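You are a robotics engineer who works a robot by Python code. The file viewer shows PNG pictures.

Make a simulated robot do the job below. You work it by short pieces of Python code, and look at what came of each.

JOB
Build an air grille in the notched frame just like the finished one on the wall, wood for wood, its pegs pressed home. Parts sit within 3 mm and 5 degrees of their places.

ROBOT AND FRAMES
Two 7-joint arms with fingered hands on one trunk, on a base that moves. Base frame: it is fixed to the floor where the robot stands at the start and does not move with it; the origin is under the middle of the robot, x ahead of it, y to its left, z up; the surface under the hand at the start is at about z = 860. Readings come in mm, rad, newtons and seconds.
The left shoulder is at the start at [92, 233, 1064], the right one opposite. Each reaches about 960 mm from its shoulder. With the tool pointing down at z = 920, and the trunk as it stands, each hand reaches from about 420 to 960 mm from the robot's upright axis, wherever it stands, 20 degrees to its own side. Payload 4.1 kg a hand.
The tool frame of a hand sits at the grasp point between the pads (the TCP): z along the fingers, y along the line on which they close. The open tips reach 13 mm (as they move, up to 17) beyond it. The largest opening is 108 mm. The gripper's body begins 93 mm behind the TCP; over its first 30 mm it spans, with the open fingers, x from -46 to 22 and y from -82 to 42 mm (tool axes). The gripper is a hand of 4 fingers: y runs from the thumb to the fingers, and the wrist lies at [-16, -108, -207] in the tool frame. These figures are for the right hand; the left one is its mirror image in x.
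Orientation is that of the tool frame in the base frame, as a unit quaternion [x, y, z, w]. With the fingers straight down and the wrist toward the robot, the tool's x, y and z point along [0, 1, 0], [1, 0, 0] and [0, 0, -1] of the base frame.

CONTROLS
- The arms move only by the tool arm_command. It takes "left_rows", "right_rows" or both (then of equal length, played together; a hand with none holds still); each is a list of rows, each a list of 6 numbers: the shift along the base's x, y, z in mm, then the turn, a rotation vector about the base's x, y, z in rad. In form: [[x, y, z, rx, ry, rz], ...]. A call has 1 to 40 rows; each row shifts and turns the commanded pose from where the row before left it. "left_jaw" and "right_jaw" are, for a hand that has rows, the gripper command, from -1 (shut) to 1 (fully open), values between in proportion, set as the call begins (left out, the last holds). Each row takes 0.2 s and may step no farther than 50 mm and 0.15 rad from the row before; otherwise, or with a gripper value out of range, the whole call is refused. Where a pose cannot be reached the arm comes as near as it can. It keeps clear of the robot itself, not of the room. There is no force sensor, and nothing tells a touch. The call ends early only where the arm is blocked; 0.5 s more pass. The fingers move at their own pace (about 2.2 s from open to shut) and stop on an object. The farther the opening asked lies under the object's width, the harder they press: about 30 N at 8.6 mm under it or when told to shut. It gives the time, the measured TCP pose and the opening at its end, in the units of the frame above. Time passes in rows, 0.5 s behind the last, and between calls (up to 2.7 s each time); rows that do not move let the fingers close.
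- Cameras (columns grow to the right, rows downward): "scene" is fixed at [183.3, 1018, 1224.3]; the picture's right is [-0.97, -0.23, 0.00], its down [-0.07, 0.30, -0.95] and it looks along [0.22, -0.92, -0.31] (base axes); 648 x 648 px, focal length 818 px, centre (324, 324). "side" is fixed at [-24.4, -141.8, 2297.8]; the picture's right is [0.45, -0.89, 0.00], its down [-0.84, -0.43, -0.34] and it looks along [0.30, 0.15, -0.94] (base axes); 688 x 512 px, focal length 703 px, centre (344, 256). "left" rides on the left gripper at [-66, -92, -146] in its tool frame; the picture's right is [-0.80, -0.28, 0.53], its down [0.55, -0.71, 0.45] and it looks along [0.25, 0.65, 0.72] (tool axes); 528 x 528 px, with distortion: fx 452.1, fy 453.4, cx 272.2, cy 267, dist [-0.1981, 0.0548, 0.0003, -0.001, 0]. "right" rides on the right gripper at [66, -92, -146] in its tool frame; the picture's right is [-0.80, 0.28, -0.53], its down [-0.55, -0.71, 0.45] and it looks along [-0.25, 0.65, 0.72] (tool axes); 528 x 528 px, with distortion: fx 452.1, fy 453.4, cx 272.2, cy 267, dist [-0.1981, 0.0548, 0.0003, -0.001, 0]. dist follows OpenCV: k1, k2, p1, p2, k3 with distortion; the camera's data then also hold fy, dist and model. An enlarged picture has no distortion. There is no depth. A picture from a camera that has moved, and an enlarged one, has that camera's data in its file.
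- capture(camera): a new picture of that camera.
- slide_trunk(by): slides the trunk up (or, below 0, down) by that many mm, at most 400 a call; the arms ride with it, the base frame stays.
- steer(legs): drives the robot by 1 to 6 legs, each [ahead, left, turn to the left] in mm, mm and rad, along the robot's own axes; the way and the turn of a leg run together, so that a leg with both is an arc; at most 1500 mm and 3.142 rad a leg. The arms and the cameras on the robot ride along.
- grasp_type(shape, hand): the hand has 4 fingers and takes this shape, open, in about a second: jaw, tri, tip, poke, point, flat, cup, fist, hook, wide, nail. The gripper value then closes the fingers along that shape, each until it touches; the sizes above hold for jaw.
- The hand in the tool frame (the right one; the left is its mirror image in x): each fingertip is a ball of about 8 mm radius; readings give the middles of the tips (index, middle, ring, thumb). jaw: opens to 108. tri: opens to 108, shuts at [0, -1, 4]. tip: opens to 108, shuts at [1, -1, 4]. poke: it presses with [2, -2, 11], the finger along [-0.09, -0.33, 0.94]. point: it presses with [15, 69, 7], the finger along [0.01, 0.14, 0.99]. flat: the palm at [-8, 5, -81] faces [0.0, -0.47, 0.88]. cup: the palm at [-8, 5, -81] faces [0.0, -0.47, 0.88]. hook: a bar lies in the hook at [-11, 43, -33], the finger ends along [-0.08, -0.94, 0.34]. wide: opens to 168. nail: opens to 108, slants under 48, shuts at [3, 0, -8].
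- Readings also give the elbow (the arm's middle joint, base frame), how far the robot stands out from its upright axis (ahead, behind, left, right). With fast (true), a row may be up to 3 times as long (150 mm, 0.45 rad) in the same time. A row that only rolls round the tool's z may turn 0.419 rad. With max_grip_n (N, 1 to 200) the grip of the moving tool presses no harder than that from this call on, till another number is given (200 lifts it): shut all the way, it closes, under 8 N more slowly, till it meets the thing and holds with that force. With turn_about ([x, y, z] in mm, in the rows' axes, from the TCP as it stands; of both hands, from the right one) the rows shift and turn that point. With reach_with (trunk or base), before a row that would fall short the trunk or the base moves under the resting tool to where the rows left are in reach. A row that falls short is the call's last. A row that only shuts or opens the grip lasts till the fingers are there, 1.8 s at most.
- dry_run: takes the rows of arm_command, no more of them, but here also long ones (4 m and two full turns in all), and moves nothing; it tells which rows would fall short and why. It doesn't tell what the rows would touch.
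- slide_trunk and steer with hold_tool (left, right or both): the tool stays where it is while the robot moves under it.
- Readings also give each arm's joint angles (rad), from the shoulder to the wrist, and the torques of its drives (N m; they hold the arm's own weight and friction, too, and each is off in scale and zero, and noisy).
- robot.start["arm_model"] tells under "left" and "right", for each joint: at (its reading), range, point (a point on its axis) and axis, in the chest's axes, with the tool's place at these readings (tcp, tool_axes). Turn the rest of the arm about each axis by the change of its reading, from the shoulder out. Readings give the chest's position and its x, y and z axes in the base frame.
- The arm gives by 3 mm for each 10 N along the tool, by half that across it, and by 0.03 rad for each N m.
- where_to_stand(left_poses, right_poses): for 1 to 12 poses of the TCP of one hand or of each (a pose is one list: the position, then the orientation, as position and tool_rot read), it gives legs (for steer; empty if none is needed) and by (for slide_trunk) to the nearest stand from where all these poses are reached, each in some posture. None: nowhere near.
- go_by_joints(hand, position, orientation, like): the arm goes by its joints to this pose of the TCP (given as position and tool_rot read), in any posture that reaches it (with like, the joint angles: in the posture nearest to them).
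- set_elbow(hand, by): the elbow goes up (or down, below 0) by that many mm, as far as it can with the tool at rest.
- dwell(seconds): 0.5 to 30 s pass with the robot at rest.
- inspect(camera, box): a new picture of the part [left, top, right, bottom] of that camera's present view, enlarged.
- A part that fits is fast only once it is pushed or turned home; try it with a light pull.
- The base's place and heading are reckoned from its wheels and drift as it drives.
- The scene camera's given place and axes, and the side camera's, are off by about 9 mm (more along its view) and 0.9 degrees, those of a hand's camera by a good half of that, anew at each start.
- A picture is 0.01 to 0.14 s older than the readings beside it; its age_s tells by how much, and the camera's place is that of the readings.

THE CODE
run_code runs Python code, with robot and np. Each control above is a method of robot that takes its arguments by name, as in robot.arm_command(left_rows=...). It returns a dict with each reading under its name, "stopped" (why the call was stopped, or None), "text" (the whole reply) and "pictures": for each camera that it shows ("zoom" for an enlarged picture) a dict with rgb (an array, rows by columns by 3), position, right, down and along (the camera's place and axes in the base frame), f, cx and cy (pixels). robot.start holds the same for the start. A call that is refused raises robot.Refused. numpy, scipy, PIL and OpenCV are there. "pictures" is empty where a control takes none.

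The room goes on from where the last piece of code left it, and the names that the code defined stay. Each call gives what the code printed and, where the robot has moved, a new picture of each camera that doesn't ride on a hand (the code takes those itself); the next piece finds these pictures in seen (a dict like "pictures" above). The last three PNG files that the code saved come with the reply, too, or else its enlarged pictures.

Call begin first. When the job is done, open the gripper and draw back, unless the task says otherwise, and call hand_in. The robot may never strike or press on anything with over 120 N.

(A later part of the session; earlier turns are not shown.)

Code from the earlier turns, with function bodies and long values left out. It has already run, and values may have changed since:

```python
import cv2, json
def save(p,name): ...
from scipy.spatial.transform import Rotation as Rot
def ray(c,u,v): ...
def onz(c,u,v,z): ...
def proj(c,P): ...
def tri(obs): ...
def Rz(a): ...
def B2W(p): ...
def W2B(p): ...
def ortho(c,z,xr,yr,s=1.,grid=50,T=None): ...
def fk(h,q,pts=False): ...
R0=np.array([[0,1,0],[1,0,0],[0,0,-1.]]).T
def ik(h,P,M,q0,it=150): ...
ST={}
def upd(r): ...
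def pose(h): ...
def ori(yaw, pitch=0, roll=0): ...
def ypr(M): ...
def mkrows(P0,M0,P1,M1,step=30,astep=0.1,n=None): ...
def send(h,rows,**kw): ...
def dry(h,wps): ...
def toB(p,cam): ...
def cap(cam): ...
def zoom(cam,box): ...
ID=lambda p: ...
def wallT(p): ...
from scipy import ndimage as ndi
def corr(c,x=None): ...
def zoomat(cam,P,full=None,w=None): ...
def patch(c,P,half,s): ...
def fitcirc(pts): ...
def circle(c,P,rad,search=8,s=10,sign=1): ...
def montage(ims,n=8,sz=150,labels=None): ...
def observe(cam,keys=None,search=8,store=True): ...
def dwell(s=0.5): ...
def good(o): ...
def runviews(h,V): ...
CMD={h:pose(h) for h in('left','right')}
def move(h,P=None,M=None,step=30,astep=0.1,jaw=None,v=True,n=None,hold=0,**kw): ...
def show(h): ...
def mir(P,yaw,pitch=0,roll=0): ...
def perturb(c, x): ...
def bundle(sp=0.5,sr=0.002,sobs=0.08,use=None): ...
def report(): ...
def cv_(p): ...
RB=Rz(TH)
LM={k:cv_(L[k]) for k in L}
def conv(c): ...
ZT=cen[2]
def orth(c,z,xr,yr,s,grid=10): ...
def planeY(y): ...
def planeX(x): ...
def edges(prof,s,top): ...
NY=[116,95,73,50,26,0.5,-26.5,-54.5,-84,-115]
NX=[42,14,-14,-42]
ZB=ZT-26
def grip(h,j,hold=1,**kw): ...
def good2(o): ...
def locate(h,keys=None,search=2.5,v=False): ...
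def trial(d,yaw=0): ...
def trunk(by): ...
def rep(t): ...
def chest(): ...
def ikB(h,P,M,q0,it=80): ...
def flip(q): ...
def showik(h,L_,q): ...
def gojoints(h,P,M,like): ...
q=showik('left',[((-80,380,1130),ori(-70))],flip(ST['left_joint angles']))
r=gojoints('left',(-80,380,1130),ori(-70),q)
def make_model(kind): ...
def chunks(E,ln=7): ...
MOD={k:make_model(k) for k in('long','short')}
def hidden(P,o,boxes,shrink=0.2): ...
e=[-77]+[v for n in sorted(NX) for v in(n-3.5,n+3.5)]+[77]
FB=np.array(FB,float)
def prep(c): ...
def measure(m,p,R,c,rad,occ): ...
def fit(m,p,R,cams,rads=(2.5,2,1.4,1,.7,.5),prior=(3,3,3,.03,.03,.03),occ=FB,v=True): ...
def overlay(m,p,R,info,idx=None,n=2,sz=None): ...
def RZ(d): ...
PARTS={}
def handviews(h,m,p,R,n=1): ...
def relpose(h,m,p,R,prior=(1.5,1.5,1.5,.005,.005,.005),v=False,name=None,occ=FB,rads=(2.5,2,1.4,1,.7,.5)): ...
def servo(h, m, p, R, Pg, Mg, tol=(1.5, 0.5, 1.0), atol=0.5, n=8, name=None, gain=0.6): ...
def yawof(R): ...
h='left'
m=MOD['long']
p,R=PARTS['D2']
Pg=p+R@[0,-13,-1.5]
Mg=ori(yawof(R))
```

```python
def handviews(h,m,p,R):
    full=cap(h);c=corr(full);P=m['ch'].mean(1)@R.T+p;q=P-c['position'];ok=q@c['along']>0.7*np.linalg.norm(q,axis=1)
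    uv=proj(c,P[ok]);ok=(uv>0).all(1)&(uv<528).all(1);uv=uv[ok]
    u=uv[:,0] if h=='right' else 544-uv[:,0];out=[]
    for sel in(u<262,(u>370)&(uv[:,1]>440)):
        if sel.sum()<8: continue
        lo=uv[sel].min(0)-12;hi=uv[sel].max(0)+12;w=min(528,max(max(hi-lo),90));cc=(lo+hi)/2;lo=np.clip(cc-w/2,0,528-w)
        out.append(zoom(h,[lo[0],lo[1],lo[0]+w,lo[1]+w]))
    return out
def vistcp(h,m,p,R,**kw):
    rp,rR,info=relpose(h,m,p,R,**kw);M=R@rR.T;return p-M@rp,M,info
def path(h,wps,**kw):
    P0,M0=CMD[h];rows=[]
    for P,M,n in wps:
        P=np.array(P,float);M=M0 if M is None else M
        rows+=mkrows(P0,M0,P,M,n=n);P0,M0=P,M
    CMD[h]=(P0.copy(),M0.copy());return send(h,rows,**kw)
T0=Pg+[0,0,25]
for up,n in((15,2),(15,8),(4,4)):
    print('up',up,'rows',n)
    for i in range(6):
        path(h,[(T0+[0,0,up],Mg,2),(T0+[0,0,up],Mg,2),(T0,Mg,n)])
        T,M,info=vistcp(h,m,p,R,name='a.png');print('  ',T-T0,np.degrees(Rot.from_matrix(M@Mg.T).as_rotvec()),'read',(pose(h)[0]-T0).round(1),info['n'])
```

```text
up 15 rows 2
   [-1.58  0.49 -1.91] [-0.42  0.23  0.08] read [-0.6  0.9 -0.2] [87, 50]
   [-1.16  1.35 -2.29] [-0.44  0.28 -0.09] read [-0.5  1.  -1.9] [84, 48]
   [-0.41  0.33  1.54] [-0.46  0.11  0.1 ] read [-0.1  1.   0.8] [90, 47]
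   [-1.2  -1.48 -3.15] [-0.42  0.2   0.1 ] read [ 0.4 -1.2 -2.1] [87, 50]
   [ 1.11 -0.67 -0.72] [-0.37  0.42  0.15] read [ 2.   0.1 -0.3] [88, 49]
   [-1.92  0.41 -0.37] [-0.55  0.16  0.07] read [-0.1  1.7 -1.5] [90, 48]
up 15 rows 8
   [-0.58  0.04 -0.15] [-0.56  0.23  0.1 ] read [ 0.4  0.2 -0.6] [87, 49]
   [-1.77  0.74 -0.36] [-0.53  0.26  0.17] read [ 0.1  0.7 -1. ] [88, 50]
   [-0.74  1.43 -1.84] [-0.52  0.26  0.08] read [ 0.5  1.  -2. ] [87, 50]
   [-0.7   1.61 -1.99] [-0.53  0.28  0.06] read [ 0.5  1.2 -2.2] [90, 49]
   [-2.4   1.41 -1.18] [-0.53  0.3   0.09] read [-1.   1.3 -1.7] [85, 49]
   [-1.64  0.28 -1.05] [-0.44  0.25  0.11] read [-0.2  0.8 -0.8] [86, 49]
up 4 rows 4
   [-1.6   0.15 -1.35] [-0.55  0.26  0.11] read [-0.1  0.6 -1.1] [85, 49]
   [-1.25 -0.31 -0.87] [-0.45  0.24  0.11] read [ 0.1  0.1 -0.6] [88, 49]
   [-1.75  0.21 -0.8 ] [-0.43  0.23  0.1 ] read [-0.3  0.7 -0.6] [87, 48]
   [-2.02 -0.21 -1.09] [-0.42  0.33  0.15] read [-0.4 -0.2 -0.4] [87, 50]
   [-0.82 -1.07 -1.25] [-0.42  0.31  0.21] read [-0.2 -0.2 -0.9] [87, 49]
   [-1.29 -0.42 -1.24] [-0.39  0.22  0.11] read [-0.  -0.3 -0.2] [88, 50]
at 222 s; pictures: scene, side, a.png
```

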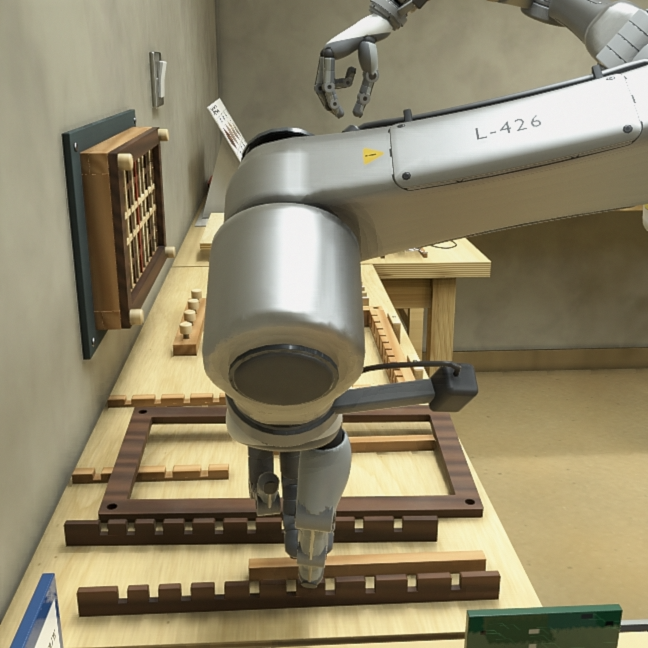

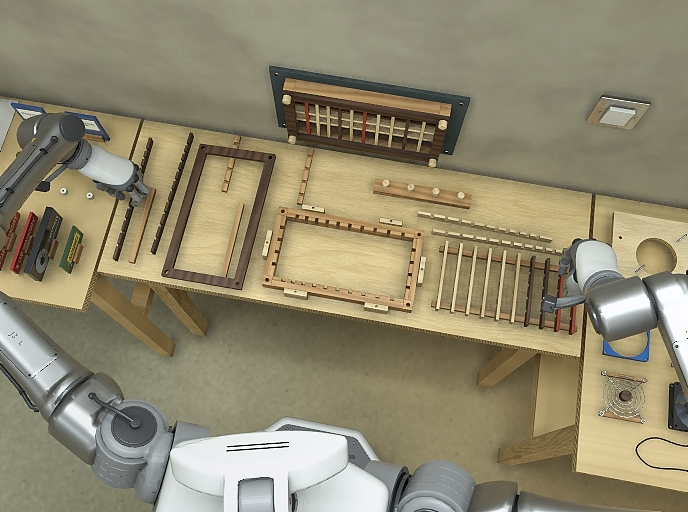

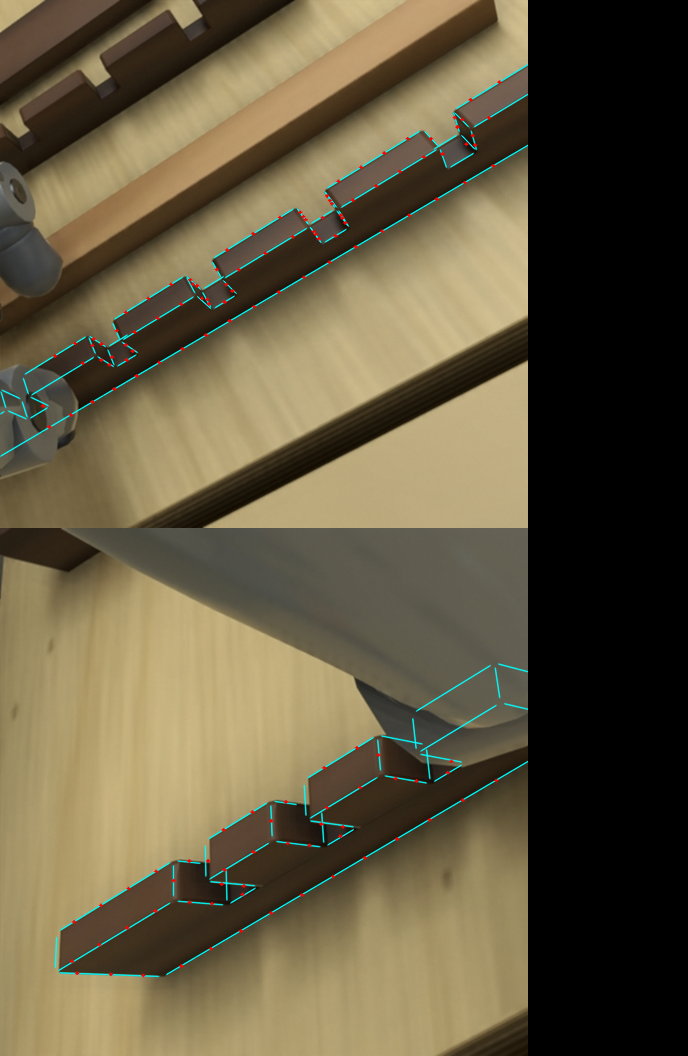

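```python
def servo(h,meas,Pg,Mg,tol=(1.5,.5,.8),atol=.4,n=8,up=3,bias=None):
    # meas() gives the true pose of the thing to be brought to Pg,Mg; the hand is shifted until it is there
    bs=[];ws=[];b=np.zeros(3) if bias is None else bias
    for i in range(n):
        T,M=meas();e=Mg.T@(T-Pg);w=Rot.from_matrix(M@Mg.T).as_rotvec()
        print('  servo err(tool)',e,'deg',np.degrees(w))
        if (np.abs(e)<tol).all() and abs(np.degrees(w[2]))<atol: return True
        if i==n-1: break
        bs.append(CMD[h][0]-(T-Pg));ws.append(Rot.from_matrix(Rot.from_rotvec(-w).as_matrix()@CMD[h][1]@Mg.T).as_rotvec())
        k=np.array([0.6**(len(bs)-1-j) for j in range(len(bs))]);k/=k.sum()
        Pn=k@np.array(bs);Mn=Rot.from_rotvec(k@np.array(ws)).as_matrix()@Mg
        path(h,[(Pn+[0,0,up],Mn,3),(Pn+[0,0,up],Mn,1),(Pn,Mn,max(2,int(up)))])
    return False
def mtcp(h,m,p,R,name=None):
    def f():
        T,M,info=vistcp(h,m,p,R,name=name)
        if info['inl']<25: raise RuntimeError('poor fit')
        return T,M
    return f
b=np.array([1.3,0,.9])
path(h,[(Pg+b+[0,0,5],Mg,7),(Pg+b,Mg,5)])
ok=servo(h,mtcp(h,m,p,R,'a.png'),Pg,Mg);print(ok,ST['left_fingertips'],ST['left_finger_gap'])
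save(zoomat('scene',Pg,w=160),'b.png');save(zoomat('side',Pg),'c.png')
```

```text
servo err(tool) [ 1.35 -0.07  1.05] deg [-0.46  0.37 -0.01]
  servo err(tool) [-0.5   0.04 -1.3 ] deg [-0.09 -0.05 -0.07]
  servo err(tool) [ 0.79 -0.2  -1.07] deg [0.48 0.08 0.06]
  servo err(tool) [-1.16 -0.87 -0.59] deg [-0.02  0.13  0.13]
  servo err(tool) [-0.1   1.82 -1.07] deg [0.03 0.18 0.1 ]
  servo err(tool) [-0.35 -0.83  1.74] deg [ 0.   -0.37  0.07]
  servo err(tool) [0.44 1.34 1.24] deg [-0.06 -0.53  0.06]
  servo err(tool) [-1.03 -1.13 -0.1 ] deg [0.05 0.09 0.05]
False [[-9.8, 16.5, 4.6], [9.6, 15.5, 5.2], [26.3, -9.0, -60.1], [0.2, -17.5, 2.7]] 16.3
at 236 s; pictures: scene, side, a.png, b.png, c.png
```

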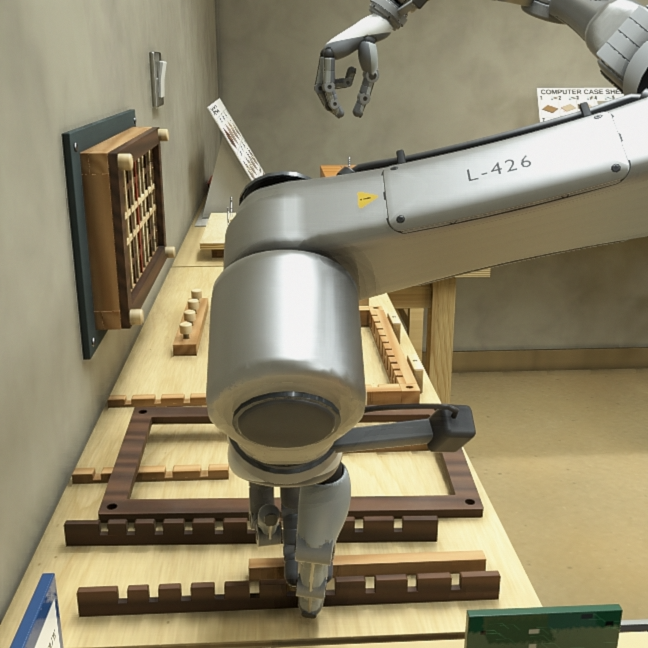

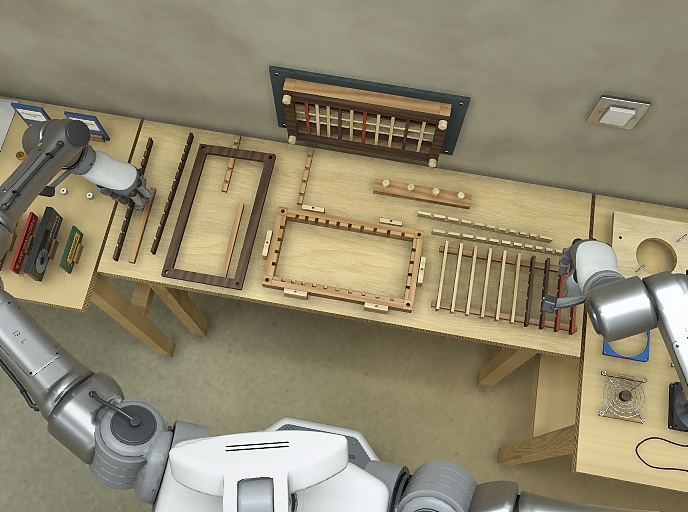

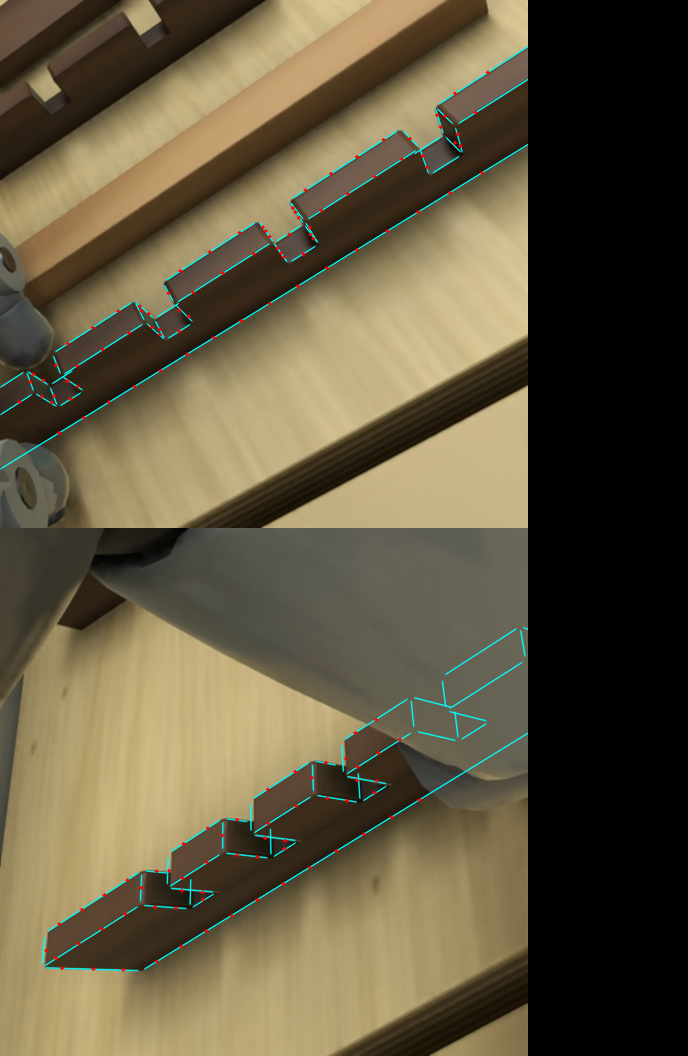

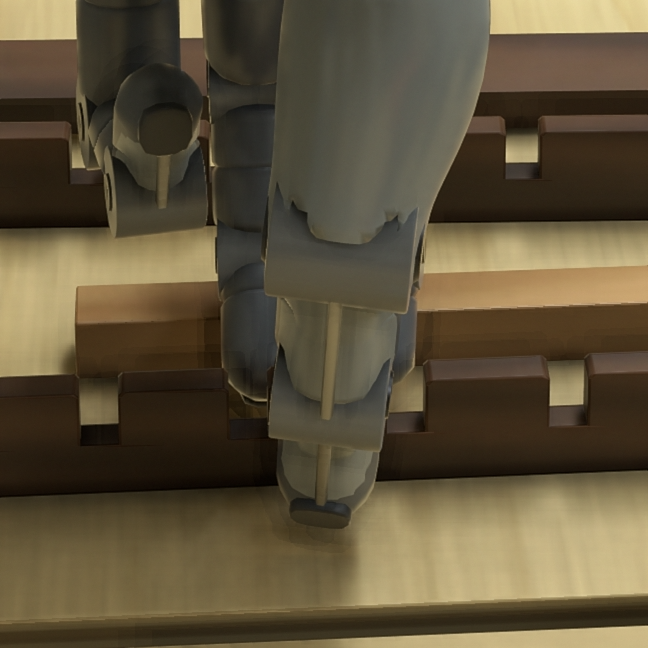

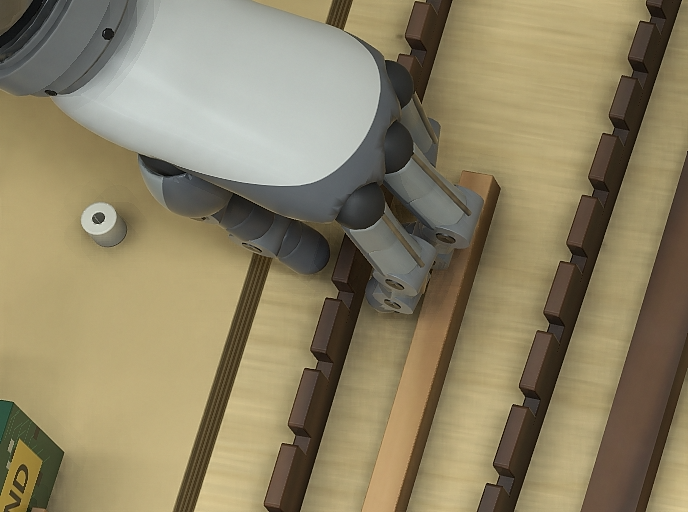

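```python
def servo(h,meas,Pg,Mg,tol=(1.5,.5,.8),atol=.4,n=12,up=2.5,vb=True):
    bs=[];ws=[]
    for i in range(n):
        T,M=meas();e=Mg.T@(T-Pg);w=Rot.from_matrix(M@Mg.T).as_rotvec()
        if vb: print('  servo err',e,'deg',np.degrees(w))
        if (np.abs(e)<tol).all() and abs(np.degrees(w[2]))<atol: return True
        if i==n-1: break
        if i==0: base=CMD[h]; Rrel=None
        bs.append(CMD[h][0]-(T-Pg));ws.append(Rot.from_matrix(Rot.from_rotvec(-w).as_matrix()@CMD[h][1]@base[1].T).as_rotvec())
        Pn=np.mean(bs,0);wn=np.mean(ws,0)
        if i==0 and np.abs(e).max()<1.5: Pn=(Pn+CMD[h][0])/2
        Mn=Rot.from_rotvec(wn).as_matrix()@base[1]
        if np.linalg.norm(wn-Rot.from_matrix(CMD[h][1]@base[1].T).as_rotvec())<np.radians(.25) and abs(np.degrees(w[2]))<atol: Mn=CMD[h][1]
        path(h,[(Pn+[0,0,up],Mn,2),(Pn+[0,0,up],Mn,1),(Pn,Mn,4)])
    return False
ok=servo(h,mtcp(h,m,p,R,'a.png'),Pg+Mg@[0,.5,0],Mg,tol=(1.5,.6,1));print(ok)
if ok:
    print(grip(h,-1,hold=1,max_grip_n=6),ST['left_fingertips']);print(grip(h,-1,hold=4,max_grip_n=6),ST['left_fingertips'])
    rp,rR,info=relpose(h,m,p,R,prior=(2,2,2,.05,.05,.05),v=True,name='a.png');print(rp,Rot.from_matrix(R0@rR).as_euler('xyz',degrees=True))
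    print(grip(h,-1,hold=4,max_grip_n=16),ST['left_fingertips'])
    rp,rR,info=relpose(h,m,p,R,prior=(2,2,2,.05,.05,.05),v=True,name='a.png');print(rp,Rot.from_matrix(R0@rR).as_euler('xyz',degrees=True))
```

```text
servo err [-1.04 -1.64 -0.11] deg [0.05 0.09 0.05]
  servo err [0.77 0.49 0.62] deg [-0.12  0.26  0.14]
True
2.0 [[-9.8, 7.7, 4.2], [8.9, 8.1, 4.3], [26.9, -7.4, -60.7], [-0.9, -9.4, 2.8]]
2.6 [[-8.7, 7.3, 3.9], [8.3, 7.0, 4.7], [27.6, -4.2, -71.4], [-0.9, -9.4, 2.8]]
fit p [ 57.79 478.06 879.43] xyz deg [ -0.08   5.18 -89.24] n [63, 15] inl 52 med 0.15 sd [0.06 0.12 0.16] [0.44 0.11 0.08]
[12.21  1.77 -1.73] [-0.12  4.95  0.37]
1.7 [[-8.7, 7.3, 3.9], [8.3, 7.0, 4.7], [27.0, -4.0, -70.5], [-1.3, -8.5, 3.4]]
fit p [ 57.2  480.52 880.17] xyz deg [  0.16   3.71 -88.27] n [81, 62] inl 128 med 0.04 sd [0.05 0.08 0.12] [0.19 0.07 0.04]
[11.65 -0.69 -2.46] [0.12 3.49 1.34]
at 242 s; pictures: scene, side, a.png
```

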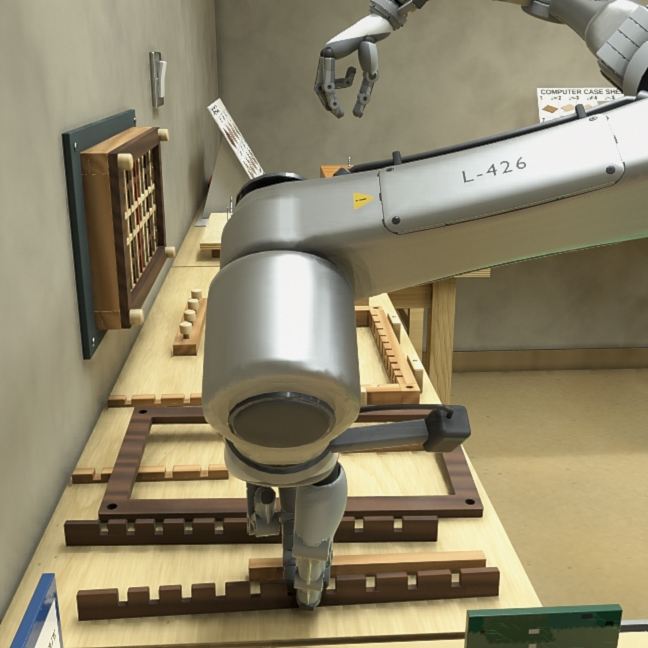

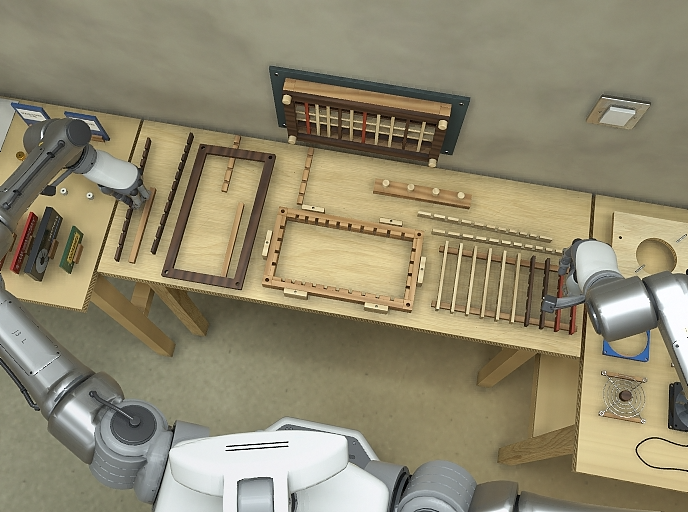

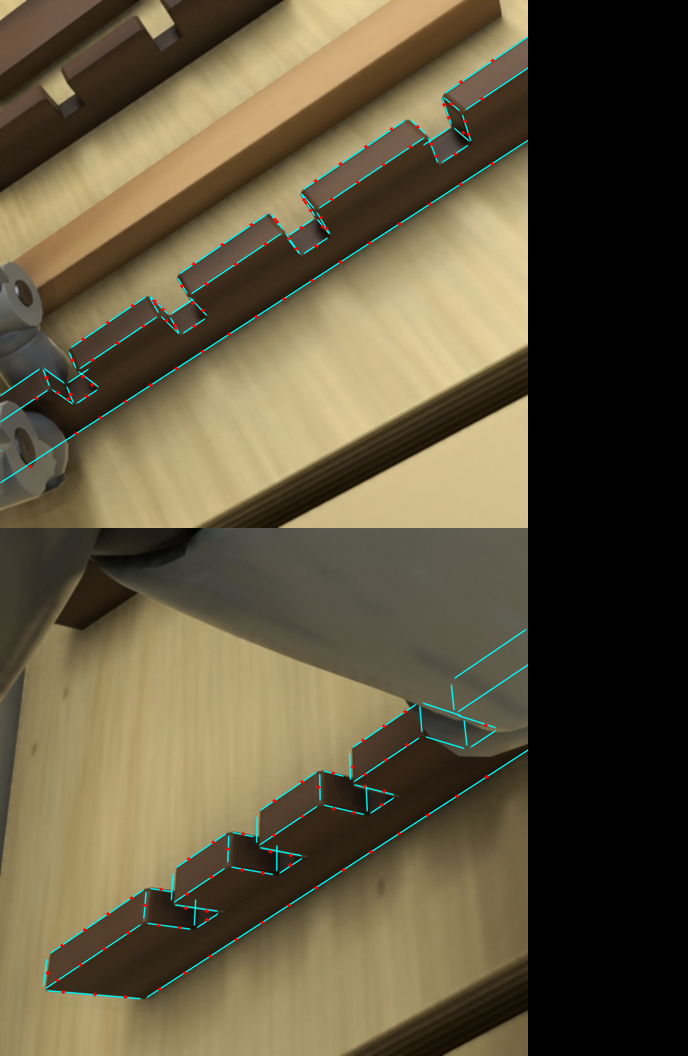

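```python
def eul(R): return Rot.from_matrix(R).as_euler('xyz',degrees=True)
def multifit(m,p,R,cams,starts,prior,occ=FB,v=True,enough=0.85):
    best=None
    for d in starts:
        d=np.array(d,float);p1=p+R@d[:3];R1=R@Rot.from_euler('xyz',d[3:],degrees=True).as_matrix()
        o=fit(m,p1,R1,cams,prior=prior,occ=occ,v=False,rads=(3,2.5,2,1.4,1,.7,.5))
        if best is None or o[2]['inl']>best[2]['inl']: best=o
        if o[2]['inl']>enough*np.sum(o[2]['n']) and o[2]['inl']>30 and o[2].get('med',1)<.08: break
    p,R,info=best
    if v: print('fit p',p,'deg',eul(R),'n',info['n'],'inl',info['inl'],'med %.2f'%info.get('med',9),'sd',info['sd'][:3],np.degrees(info['sd'][3:]))
    return best
SL=[(0,0,0,0,0,0)]+[(0,0,0,0,r,y) for r in(3,-3,0) for y in(1.3,-1.3)]+[(x,0,z,0,0,0) for x in(2,-2) for z in(2,-2)]+[(0,0,0,a,0,0) for a in(1.5,-1.5,3,-3)]
SS=[(0,0,0,0,0,0)]+[(0,0,0,r,0,y) for r in(4,-4,0) for y in(2,-2)]+[(0,y,z,0,0,0) for y in(2,-2) for z in(2,-2)]+[(0,0,0,0,a,0) for a in(2,-2,4,-4)]
HELD={}
def inhand(h,name=None,v=True):
    m,rp,rR=HELD[h];T,M=pose(h);p=T+M@rp;R=M@rR
    cams=handviews(h,m,p,R)
    p,R,info=multifit(m,p,R,cams,SL if m is MOD['long'] else SS,(2,2,2,.05,.05,.05),v=False)
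    HELD[h]=(m,M.T@(p-T),M.T@R)
    if v: print('  in hand',HELD[h][1],eul(R0@HELD[h][2]),info['n'],info['inl'],'med %.2f'%info['med'],'gap',ST[h+'_finger_gap'])
    if name: save(overlay(m,p,R,info,n=2),name)
    return info
def toolfor(h,p,R):
    m,rp,rR=HELD[h];M=R@rR.T;return np.array(p,float)-M@rp,M
HELD[h]=(m,rp,rR)
P,M=CMD[h];path(h,[(P+[0,0,12],M,4),(P+[0,0,90],M,6)]);inhand(h)
wp=[toolfor(h,(0,330,975),RZ(-90)),toolfor(h,(0,100,975),RZ(-45)),toolfor(h,(42,0,965),RZ(0)),toolfor(h,(42,0,915),RZ(0))]
print(dry(h,wp))
for P,M in wp: move(h,P,M,step=20,astep=.07,v=False)
show(h);inhand(h,'a.png');save(cap(h),'b.png');print(locate(h,v=True)[0])
```

```text
in hand [11.33  0.25 -1.1 ] [0.51 3.76 0.29] [76, 64] 126 med 0.03 gap 0.5
every row is in reach
left fingertips at the last pose, as now bent (base frame): [[463.0, 70.0, 909.0], [456.0, 88.0, 909.0], [436.0, 102.0, 983.0], [444.0, 74.0, 909.0]]
left P [ 42.9 -10.8 912.9] err [ 1.2  0.6 -1.1] ypr [-0.23 -0.52 -3.53] gap 2.6 q [ 1.28  0.6  -1.47  2.08  0.58 -1.57  1.82] elb [ -96.  350. 1132.]
  in hand [ 8.46 -0.37 -2.27] [-0.79  3.56  0.85] [83, 62] 120 med 0.09 gap 2.6
  loc ['hFL', 'hFR', 'sFR'] [-0.73  0.57 -0.12] [0.06 0.01 0.02] res 0.2
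[ 42.21 -10.18 912.78]
at 255 s; pictures: scene, side, a.png, b.png
```

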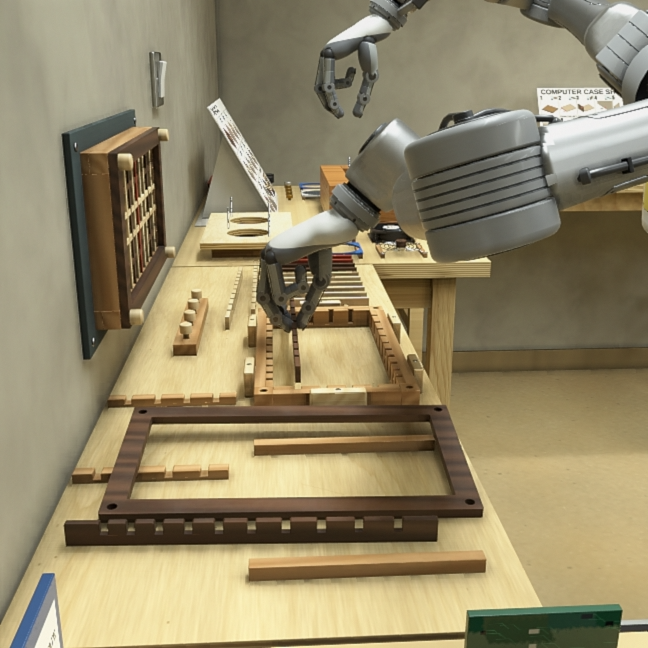

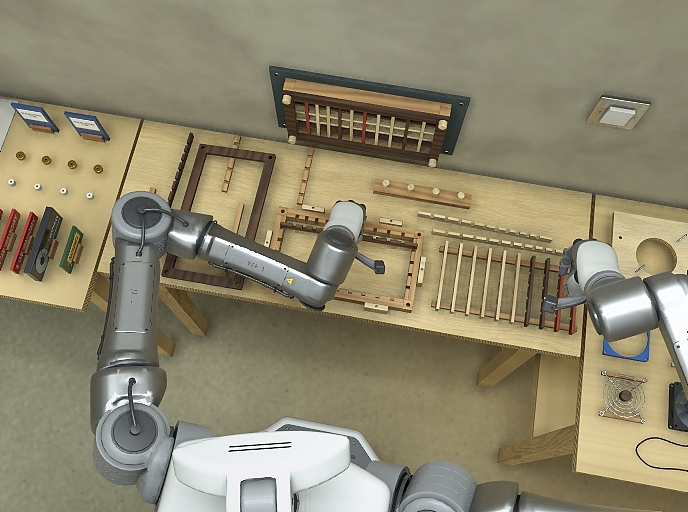

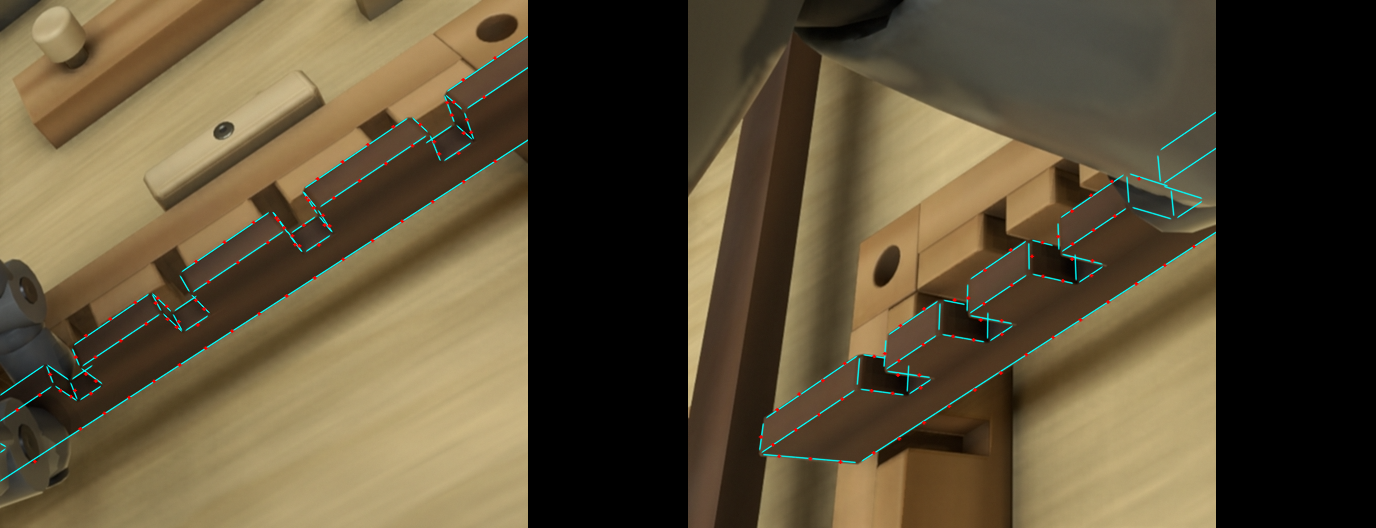

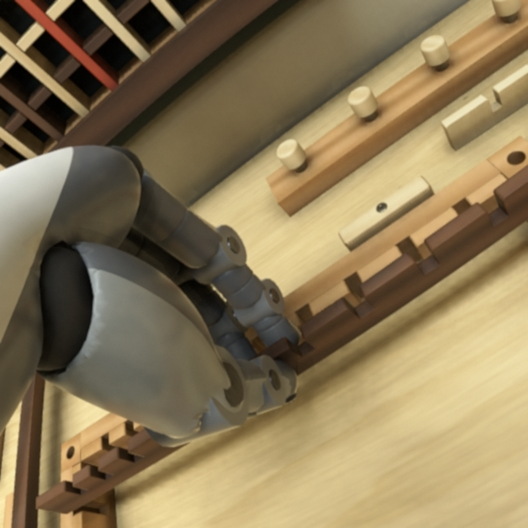

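```python
def world(h,name=None,v=False,fixed=True,extra=(),idx=None):
    m,rp,rR=HELD[h];T,M,x,nl=locate(h,v=v);p=T+M@rp;R=M@rR
    cams=handviews(h,m,p,R)
    for c in cams: c['dx']=x
    if fixed:
        if m is MOD['long']: cams+=[c for c in [zoomat('side',p+R@[0,t,-8]) for t in(90,-90)]+[zoomat('scene',p+R@[0,60,-8],w=130)] if c]
        else: cams+=[c for c in [zoomat('side',p+R@[0,0,-8],w=130),zoomat('scene',p+R@[0,0,-8],w=180)] if c]
    p,R,info=multifit(m,p,R,cams+list(extra),SL if m is MOD['long'] else SS,(2,2,2,.05,.05,.05),v=v,enough=.7)
    HELD[h]=(m,M.T@(p-T),M.T@R)
    if name: save(overlay(m,p,R,info,n=2,idx=idx),name)
    info['nl']=nl
    return p,R,info
p,R,info=world(h,v=True,fixed=False)
p,R,info=world(h,'a.png',v=True,idx=[2,3,4])
cams=[zoomat('side',p+R@[0,t,-8]) for t in(90,-90)]+[zoomat('scene',p+R@[0,60,-8],w=130)]
fit(m,p,R,cams);print(HELD[h][1],eul(R0@HELD[h][2]))
dwell(3);inhand(h)
```

```text
loc ['hFL', 'hFR', 'sFR'] [-0.73  0.58 -0.13] [0.06 0.01 0.02] res 0.2
fit p [ 41.78  -1.76 914.9 ] deg [-1.25  0.11  0.69] n [83, 62] inl 123 med 0.09 sd [0.09 0.05 0.12] [0.07 0.21 0.04]
  loc ['hFL', 'hFR', 'sFR'] [-0.73  0.58 -0.12] [0.06 0.01 0.02] res 0.1
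fit p [ 41.89  -1.7  914.81] deg [-1.87 -0.07  0.13] n [83, 48, 72, 91, 144] inl 295 med 0.18 sd [0.03 0.04 0.05] [0.04 0.13 0.02]
fit p [ 42.04  -1.75 914.77] xyz deg [-1.35  0.3   0.09] n [73, 94, 149] inl 217 med 0.12 sd [0.03 0.05 0.08] [0.05 0.14 0.02]
[ 8.45 -0.23 -2.12] [-1.38  3.45  0.34]
  in hand [ 8.57 -0.52 -2.28] [-1.45  3.39  0.39] [82, 61] 120 med 0.09 gap 2.8
at 258 s; pictures: scene, side, a.png
```

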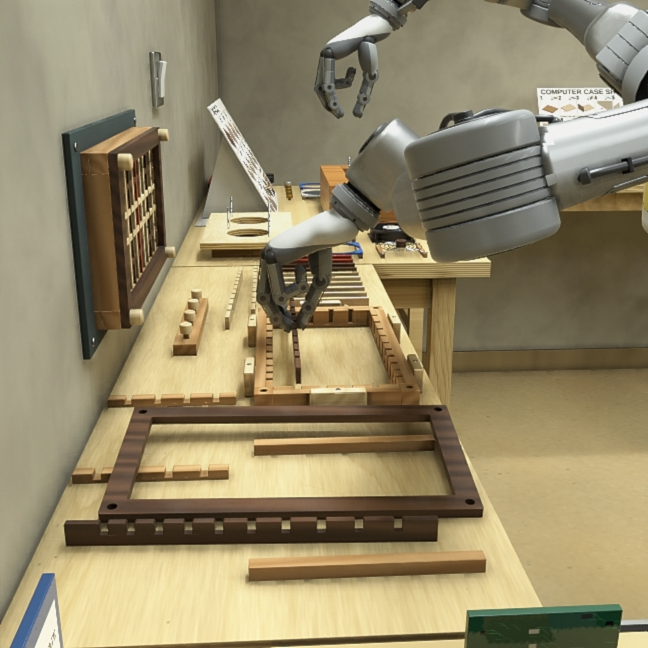

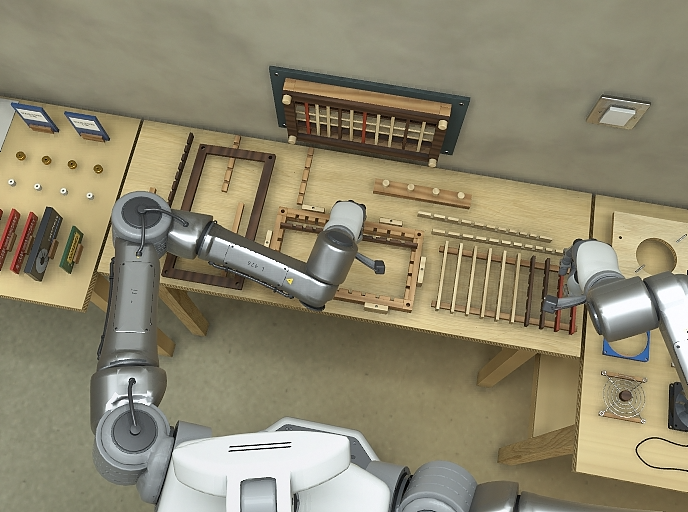

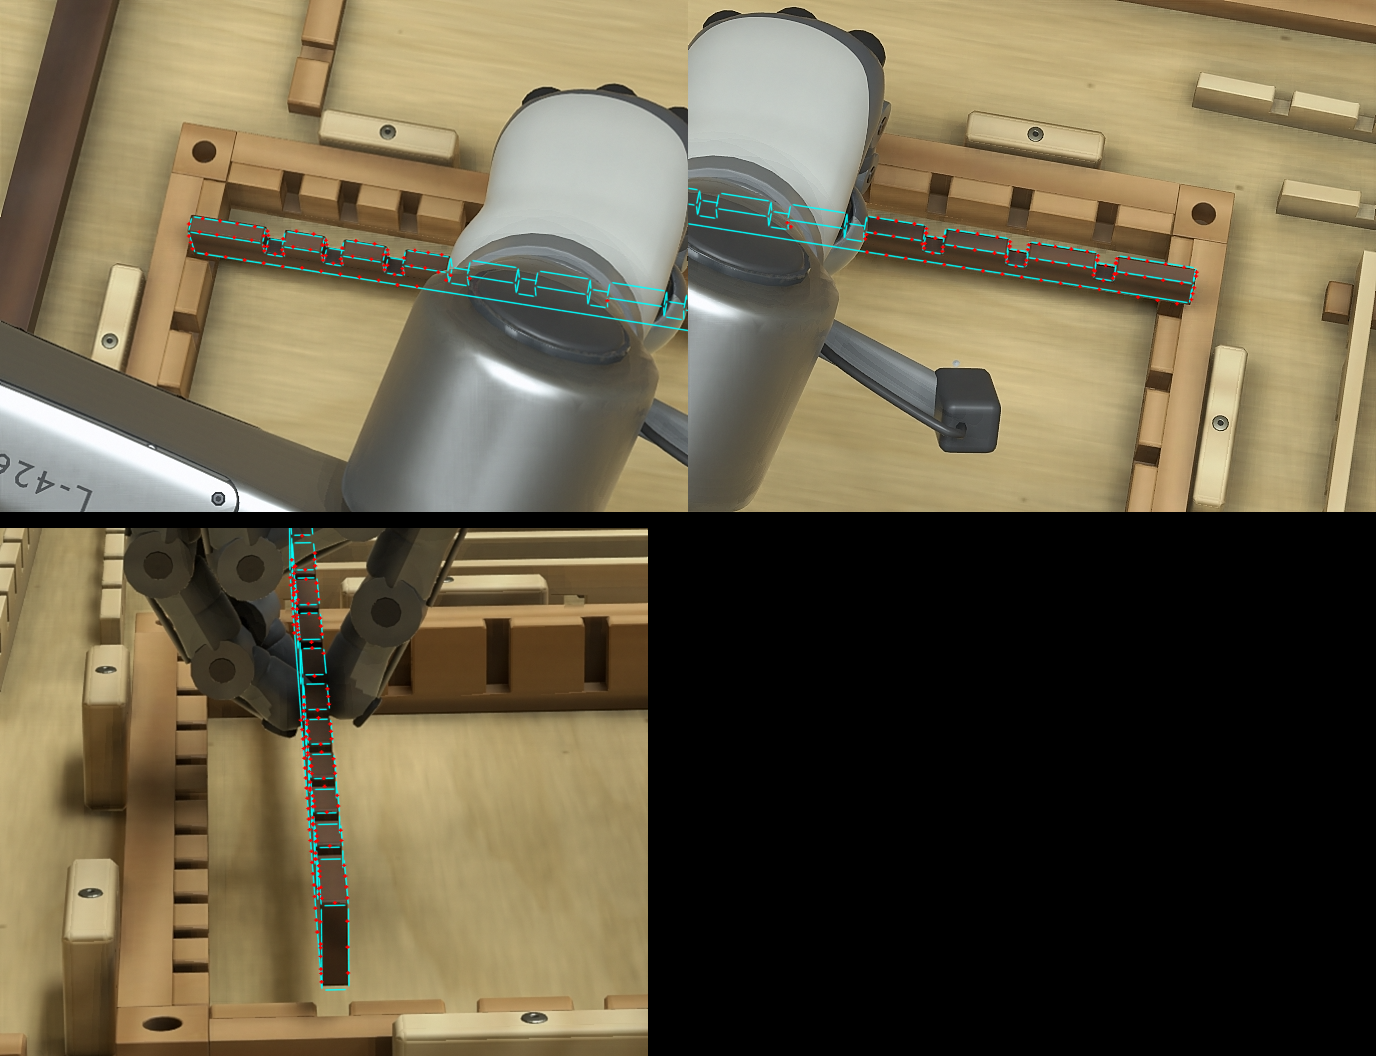

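```python
def endfit(tag):
    m,rp,rR=HELD[h];T,M=pose(h);p=T+M@rp;R=M@rR
    o=[]
    for i in range(3):
        c=zoomat('scene',p+R@[0,140,-10]);o.append(c)
    d=[np.abs(cv2.GaussianBlur(o[i]['rgb'].astype(float)-o[0]['rgb'],(0,0),1.5)).max().round() for i in(1,2)]
    print(tag,ST['clock'],[c.get('age_s') for c in o],d,ST[h+'_finger_gap'],ST[h+'_fingertips']);return o
ims=[]
for k in range(4):
    o=endfit(k);ims+=[c['rgb'][224:424,264:384] for c in o];inhand(h);dwell(.5)
save(cv2.resize(np.vstack([np.hstack(ims[:6]),np.hstack(ims[6:])]),None,fx=1.6,fy=1.6),'a.png')
```

```text
0 258.1 [0.094, 0.094, 0.094] [np.float64(2.0), np.float64(1.0)] 2.8 [[-9.3, 7.7, 4.1], [10.0, 5.9, 2.5], [27.0, -4.0, -70.5], [-0.5, -9.6, 2.9]]
  in hand [ 8.56 -0.52 -2.28] [-1.44  3.37  0.4 ] [82, 61] 119 med 0.09 gap 2.8
1 258.6 [0.069, 0.069, 0.069] [np.float64(2.0), np.float64(2.0)] 2.8 [[-9.3, 7.7, 4.1], [10.0, 5.9, 2.5], [27.0, -4.0, -70.5], [-0.5, -9.6, 2.9]]
  in hand [ 8.59 -0.59 -2.24] [-1.49  3.2   0.53] [82, 61] 120 med 0.10 gap 2.8
2 259.1 [0.111, 0.111, 0.111] [np.float64(2.0), np.float64(2.0)] 2.8 [[-9.3, 7.7, 4.1], [10.0, 5.9, 2.5], [27.0, -4.0, -70.5], [-0.5, -9.6, 2.9]]
  in hand [ 8.57 -0.56 -2.18] [-1.48  3.2   0.55] [81, 61] 117 med 0.09 gap 2.8
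3 259.6 [0.086, 0.086, 0.086] [np.float64(2.0), np.float64(2.0)] 2.8 [[-9.3, 7.7, 4.1], [10.0, 5.9, 2.5], [27.0, -4.0, -70.5], [-0.5, -9.6, 2.9]]
  in hand [ 8.58 -0.58 -2.33] [-1.49  3.2   0.53] [82, 60] 118 med 0.10 gap 2.8
at 260 s; pictures: scene, side, a.png
```

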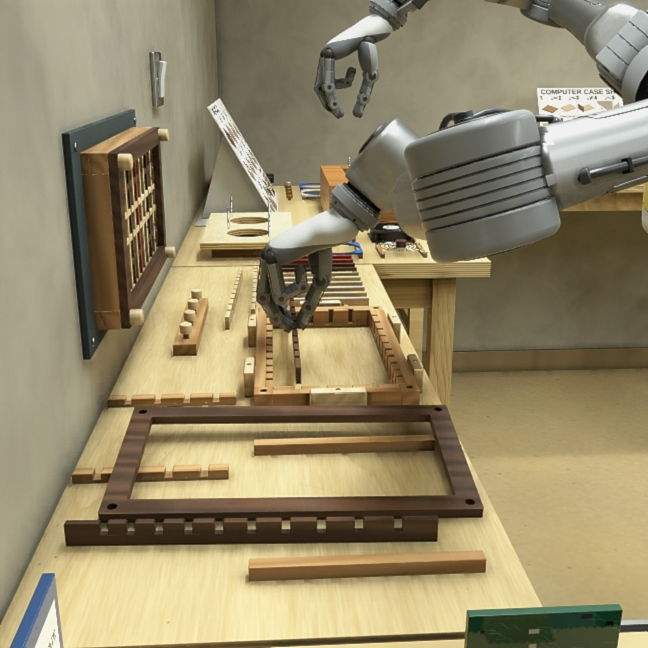

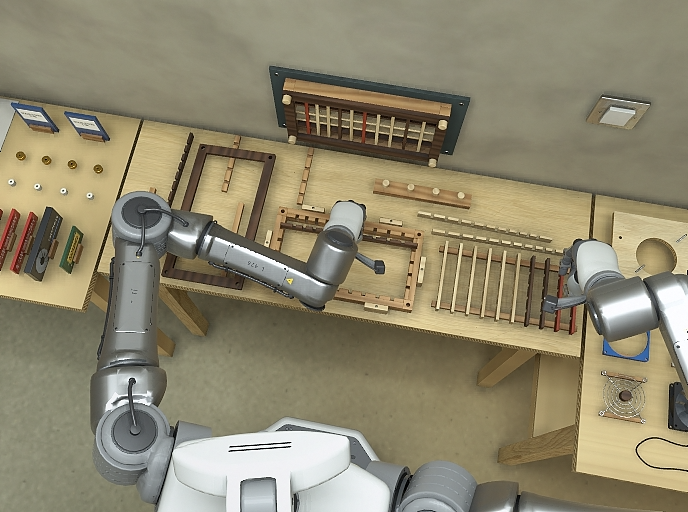

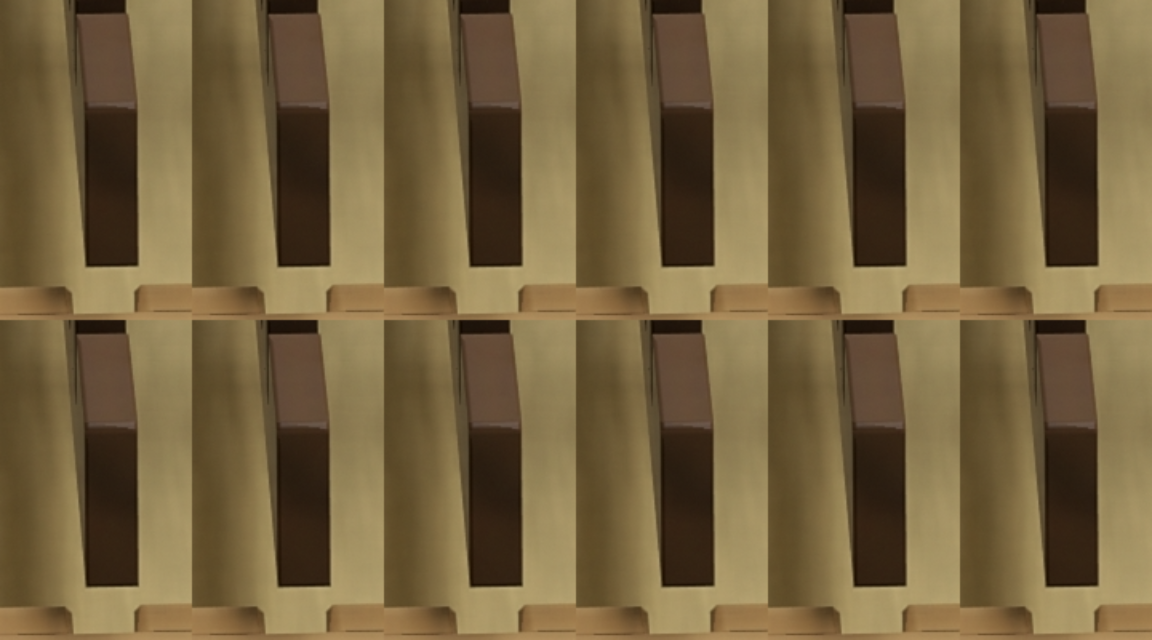

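```python
m,rp,rR=HELD[h];T,M,x,nl=locate(h,v=True);p=T+M@rp;R=M@rR
cams=handviews(h,m,p,R)
for c in cams: c['dx']=x
cams+=[zoomat('side',p+R@[0,t,-8]) for t in(90,-90)]+[zoomat('scene',p+R@[0,60,-8],w=130)]
for sel in([0,1],[2,3],[2,3,4],[0,1,2,3,4]):
    p1,R1=p,R
    for k in range(3): p1,R1,info=fit(m,p1,R1,[cams[i] for i in sel],v=(k==2))
for c,Ms in zip(info['cs'],info['Ms']):
    d=[np.array(z) for z in zip(*Ms)];r=((proj(c,d[0]@R1.T+p1)-d[2])*d[1]).sum(1)/d[3];print(c['cam'],len(r),np.percentile(np.abs(r),[25,50,75,90]))
save(cv2.resize(overlay(m,p1,R1,info,idx=[0,1]),None,fx=1.3,fy=1.3),'a.png');save(overlay(m,p1,R1,info,idx=[2,3,4]),'b.png')
```

```text
loc ['hFL', 'hFR', 'sFR'] [-0.69  0.63 -0.18] [0.06 0.01 0.03] res 0.2
fit p [ 41.67  -1.64 914.99] xyz deg [-2.13 -0.31  0.25] n [83, 63] inl 120 med 0.09 sd [0.09 0.05 0.12] [0.07 0.21 0.04]
fit p [ 40.48  -1.78 918.58] xyz deg [-2.86 -0.41 -0.06] n [72, 91] inl 130 med 0.08 sd [0.32 0.07 0.84] [0.34 0.24 0.13]
fit p [ 41.85  -1.7  914.88] xyz deg [-1.99 -0.2   0.28] n [73, 91, 148] inl 217 med 0.10 sd [0.03 0.05 0.08] [0.05 0.14 0.02]
fit p [ 41.83  -1.69 914.83] xyz deg [-2.04 -0.22  0.29] n [82, 62, 73, 91, 148] inl 331 med 0.12 sd [0.03 0.03 0.05] [0.03 0.12 0.01]
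left 82 [0.05 0.09 0.2  0.28]
left 62 [0.04 0.09 0.21 0.28]
side 73 [0.12 0.2  0.3  0.38]
side 91 [0.05 0.1  0.25 0.41]
scene 148 [0.05 0.11 0.33 0.48]
at 260 s; pictures: a.png, b.png
```

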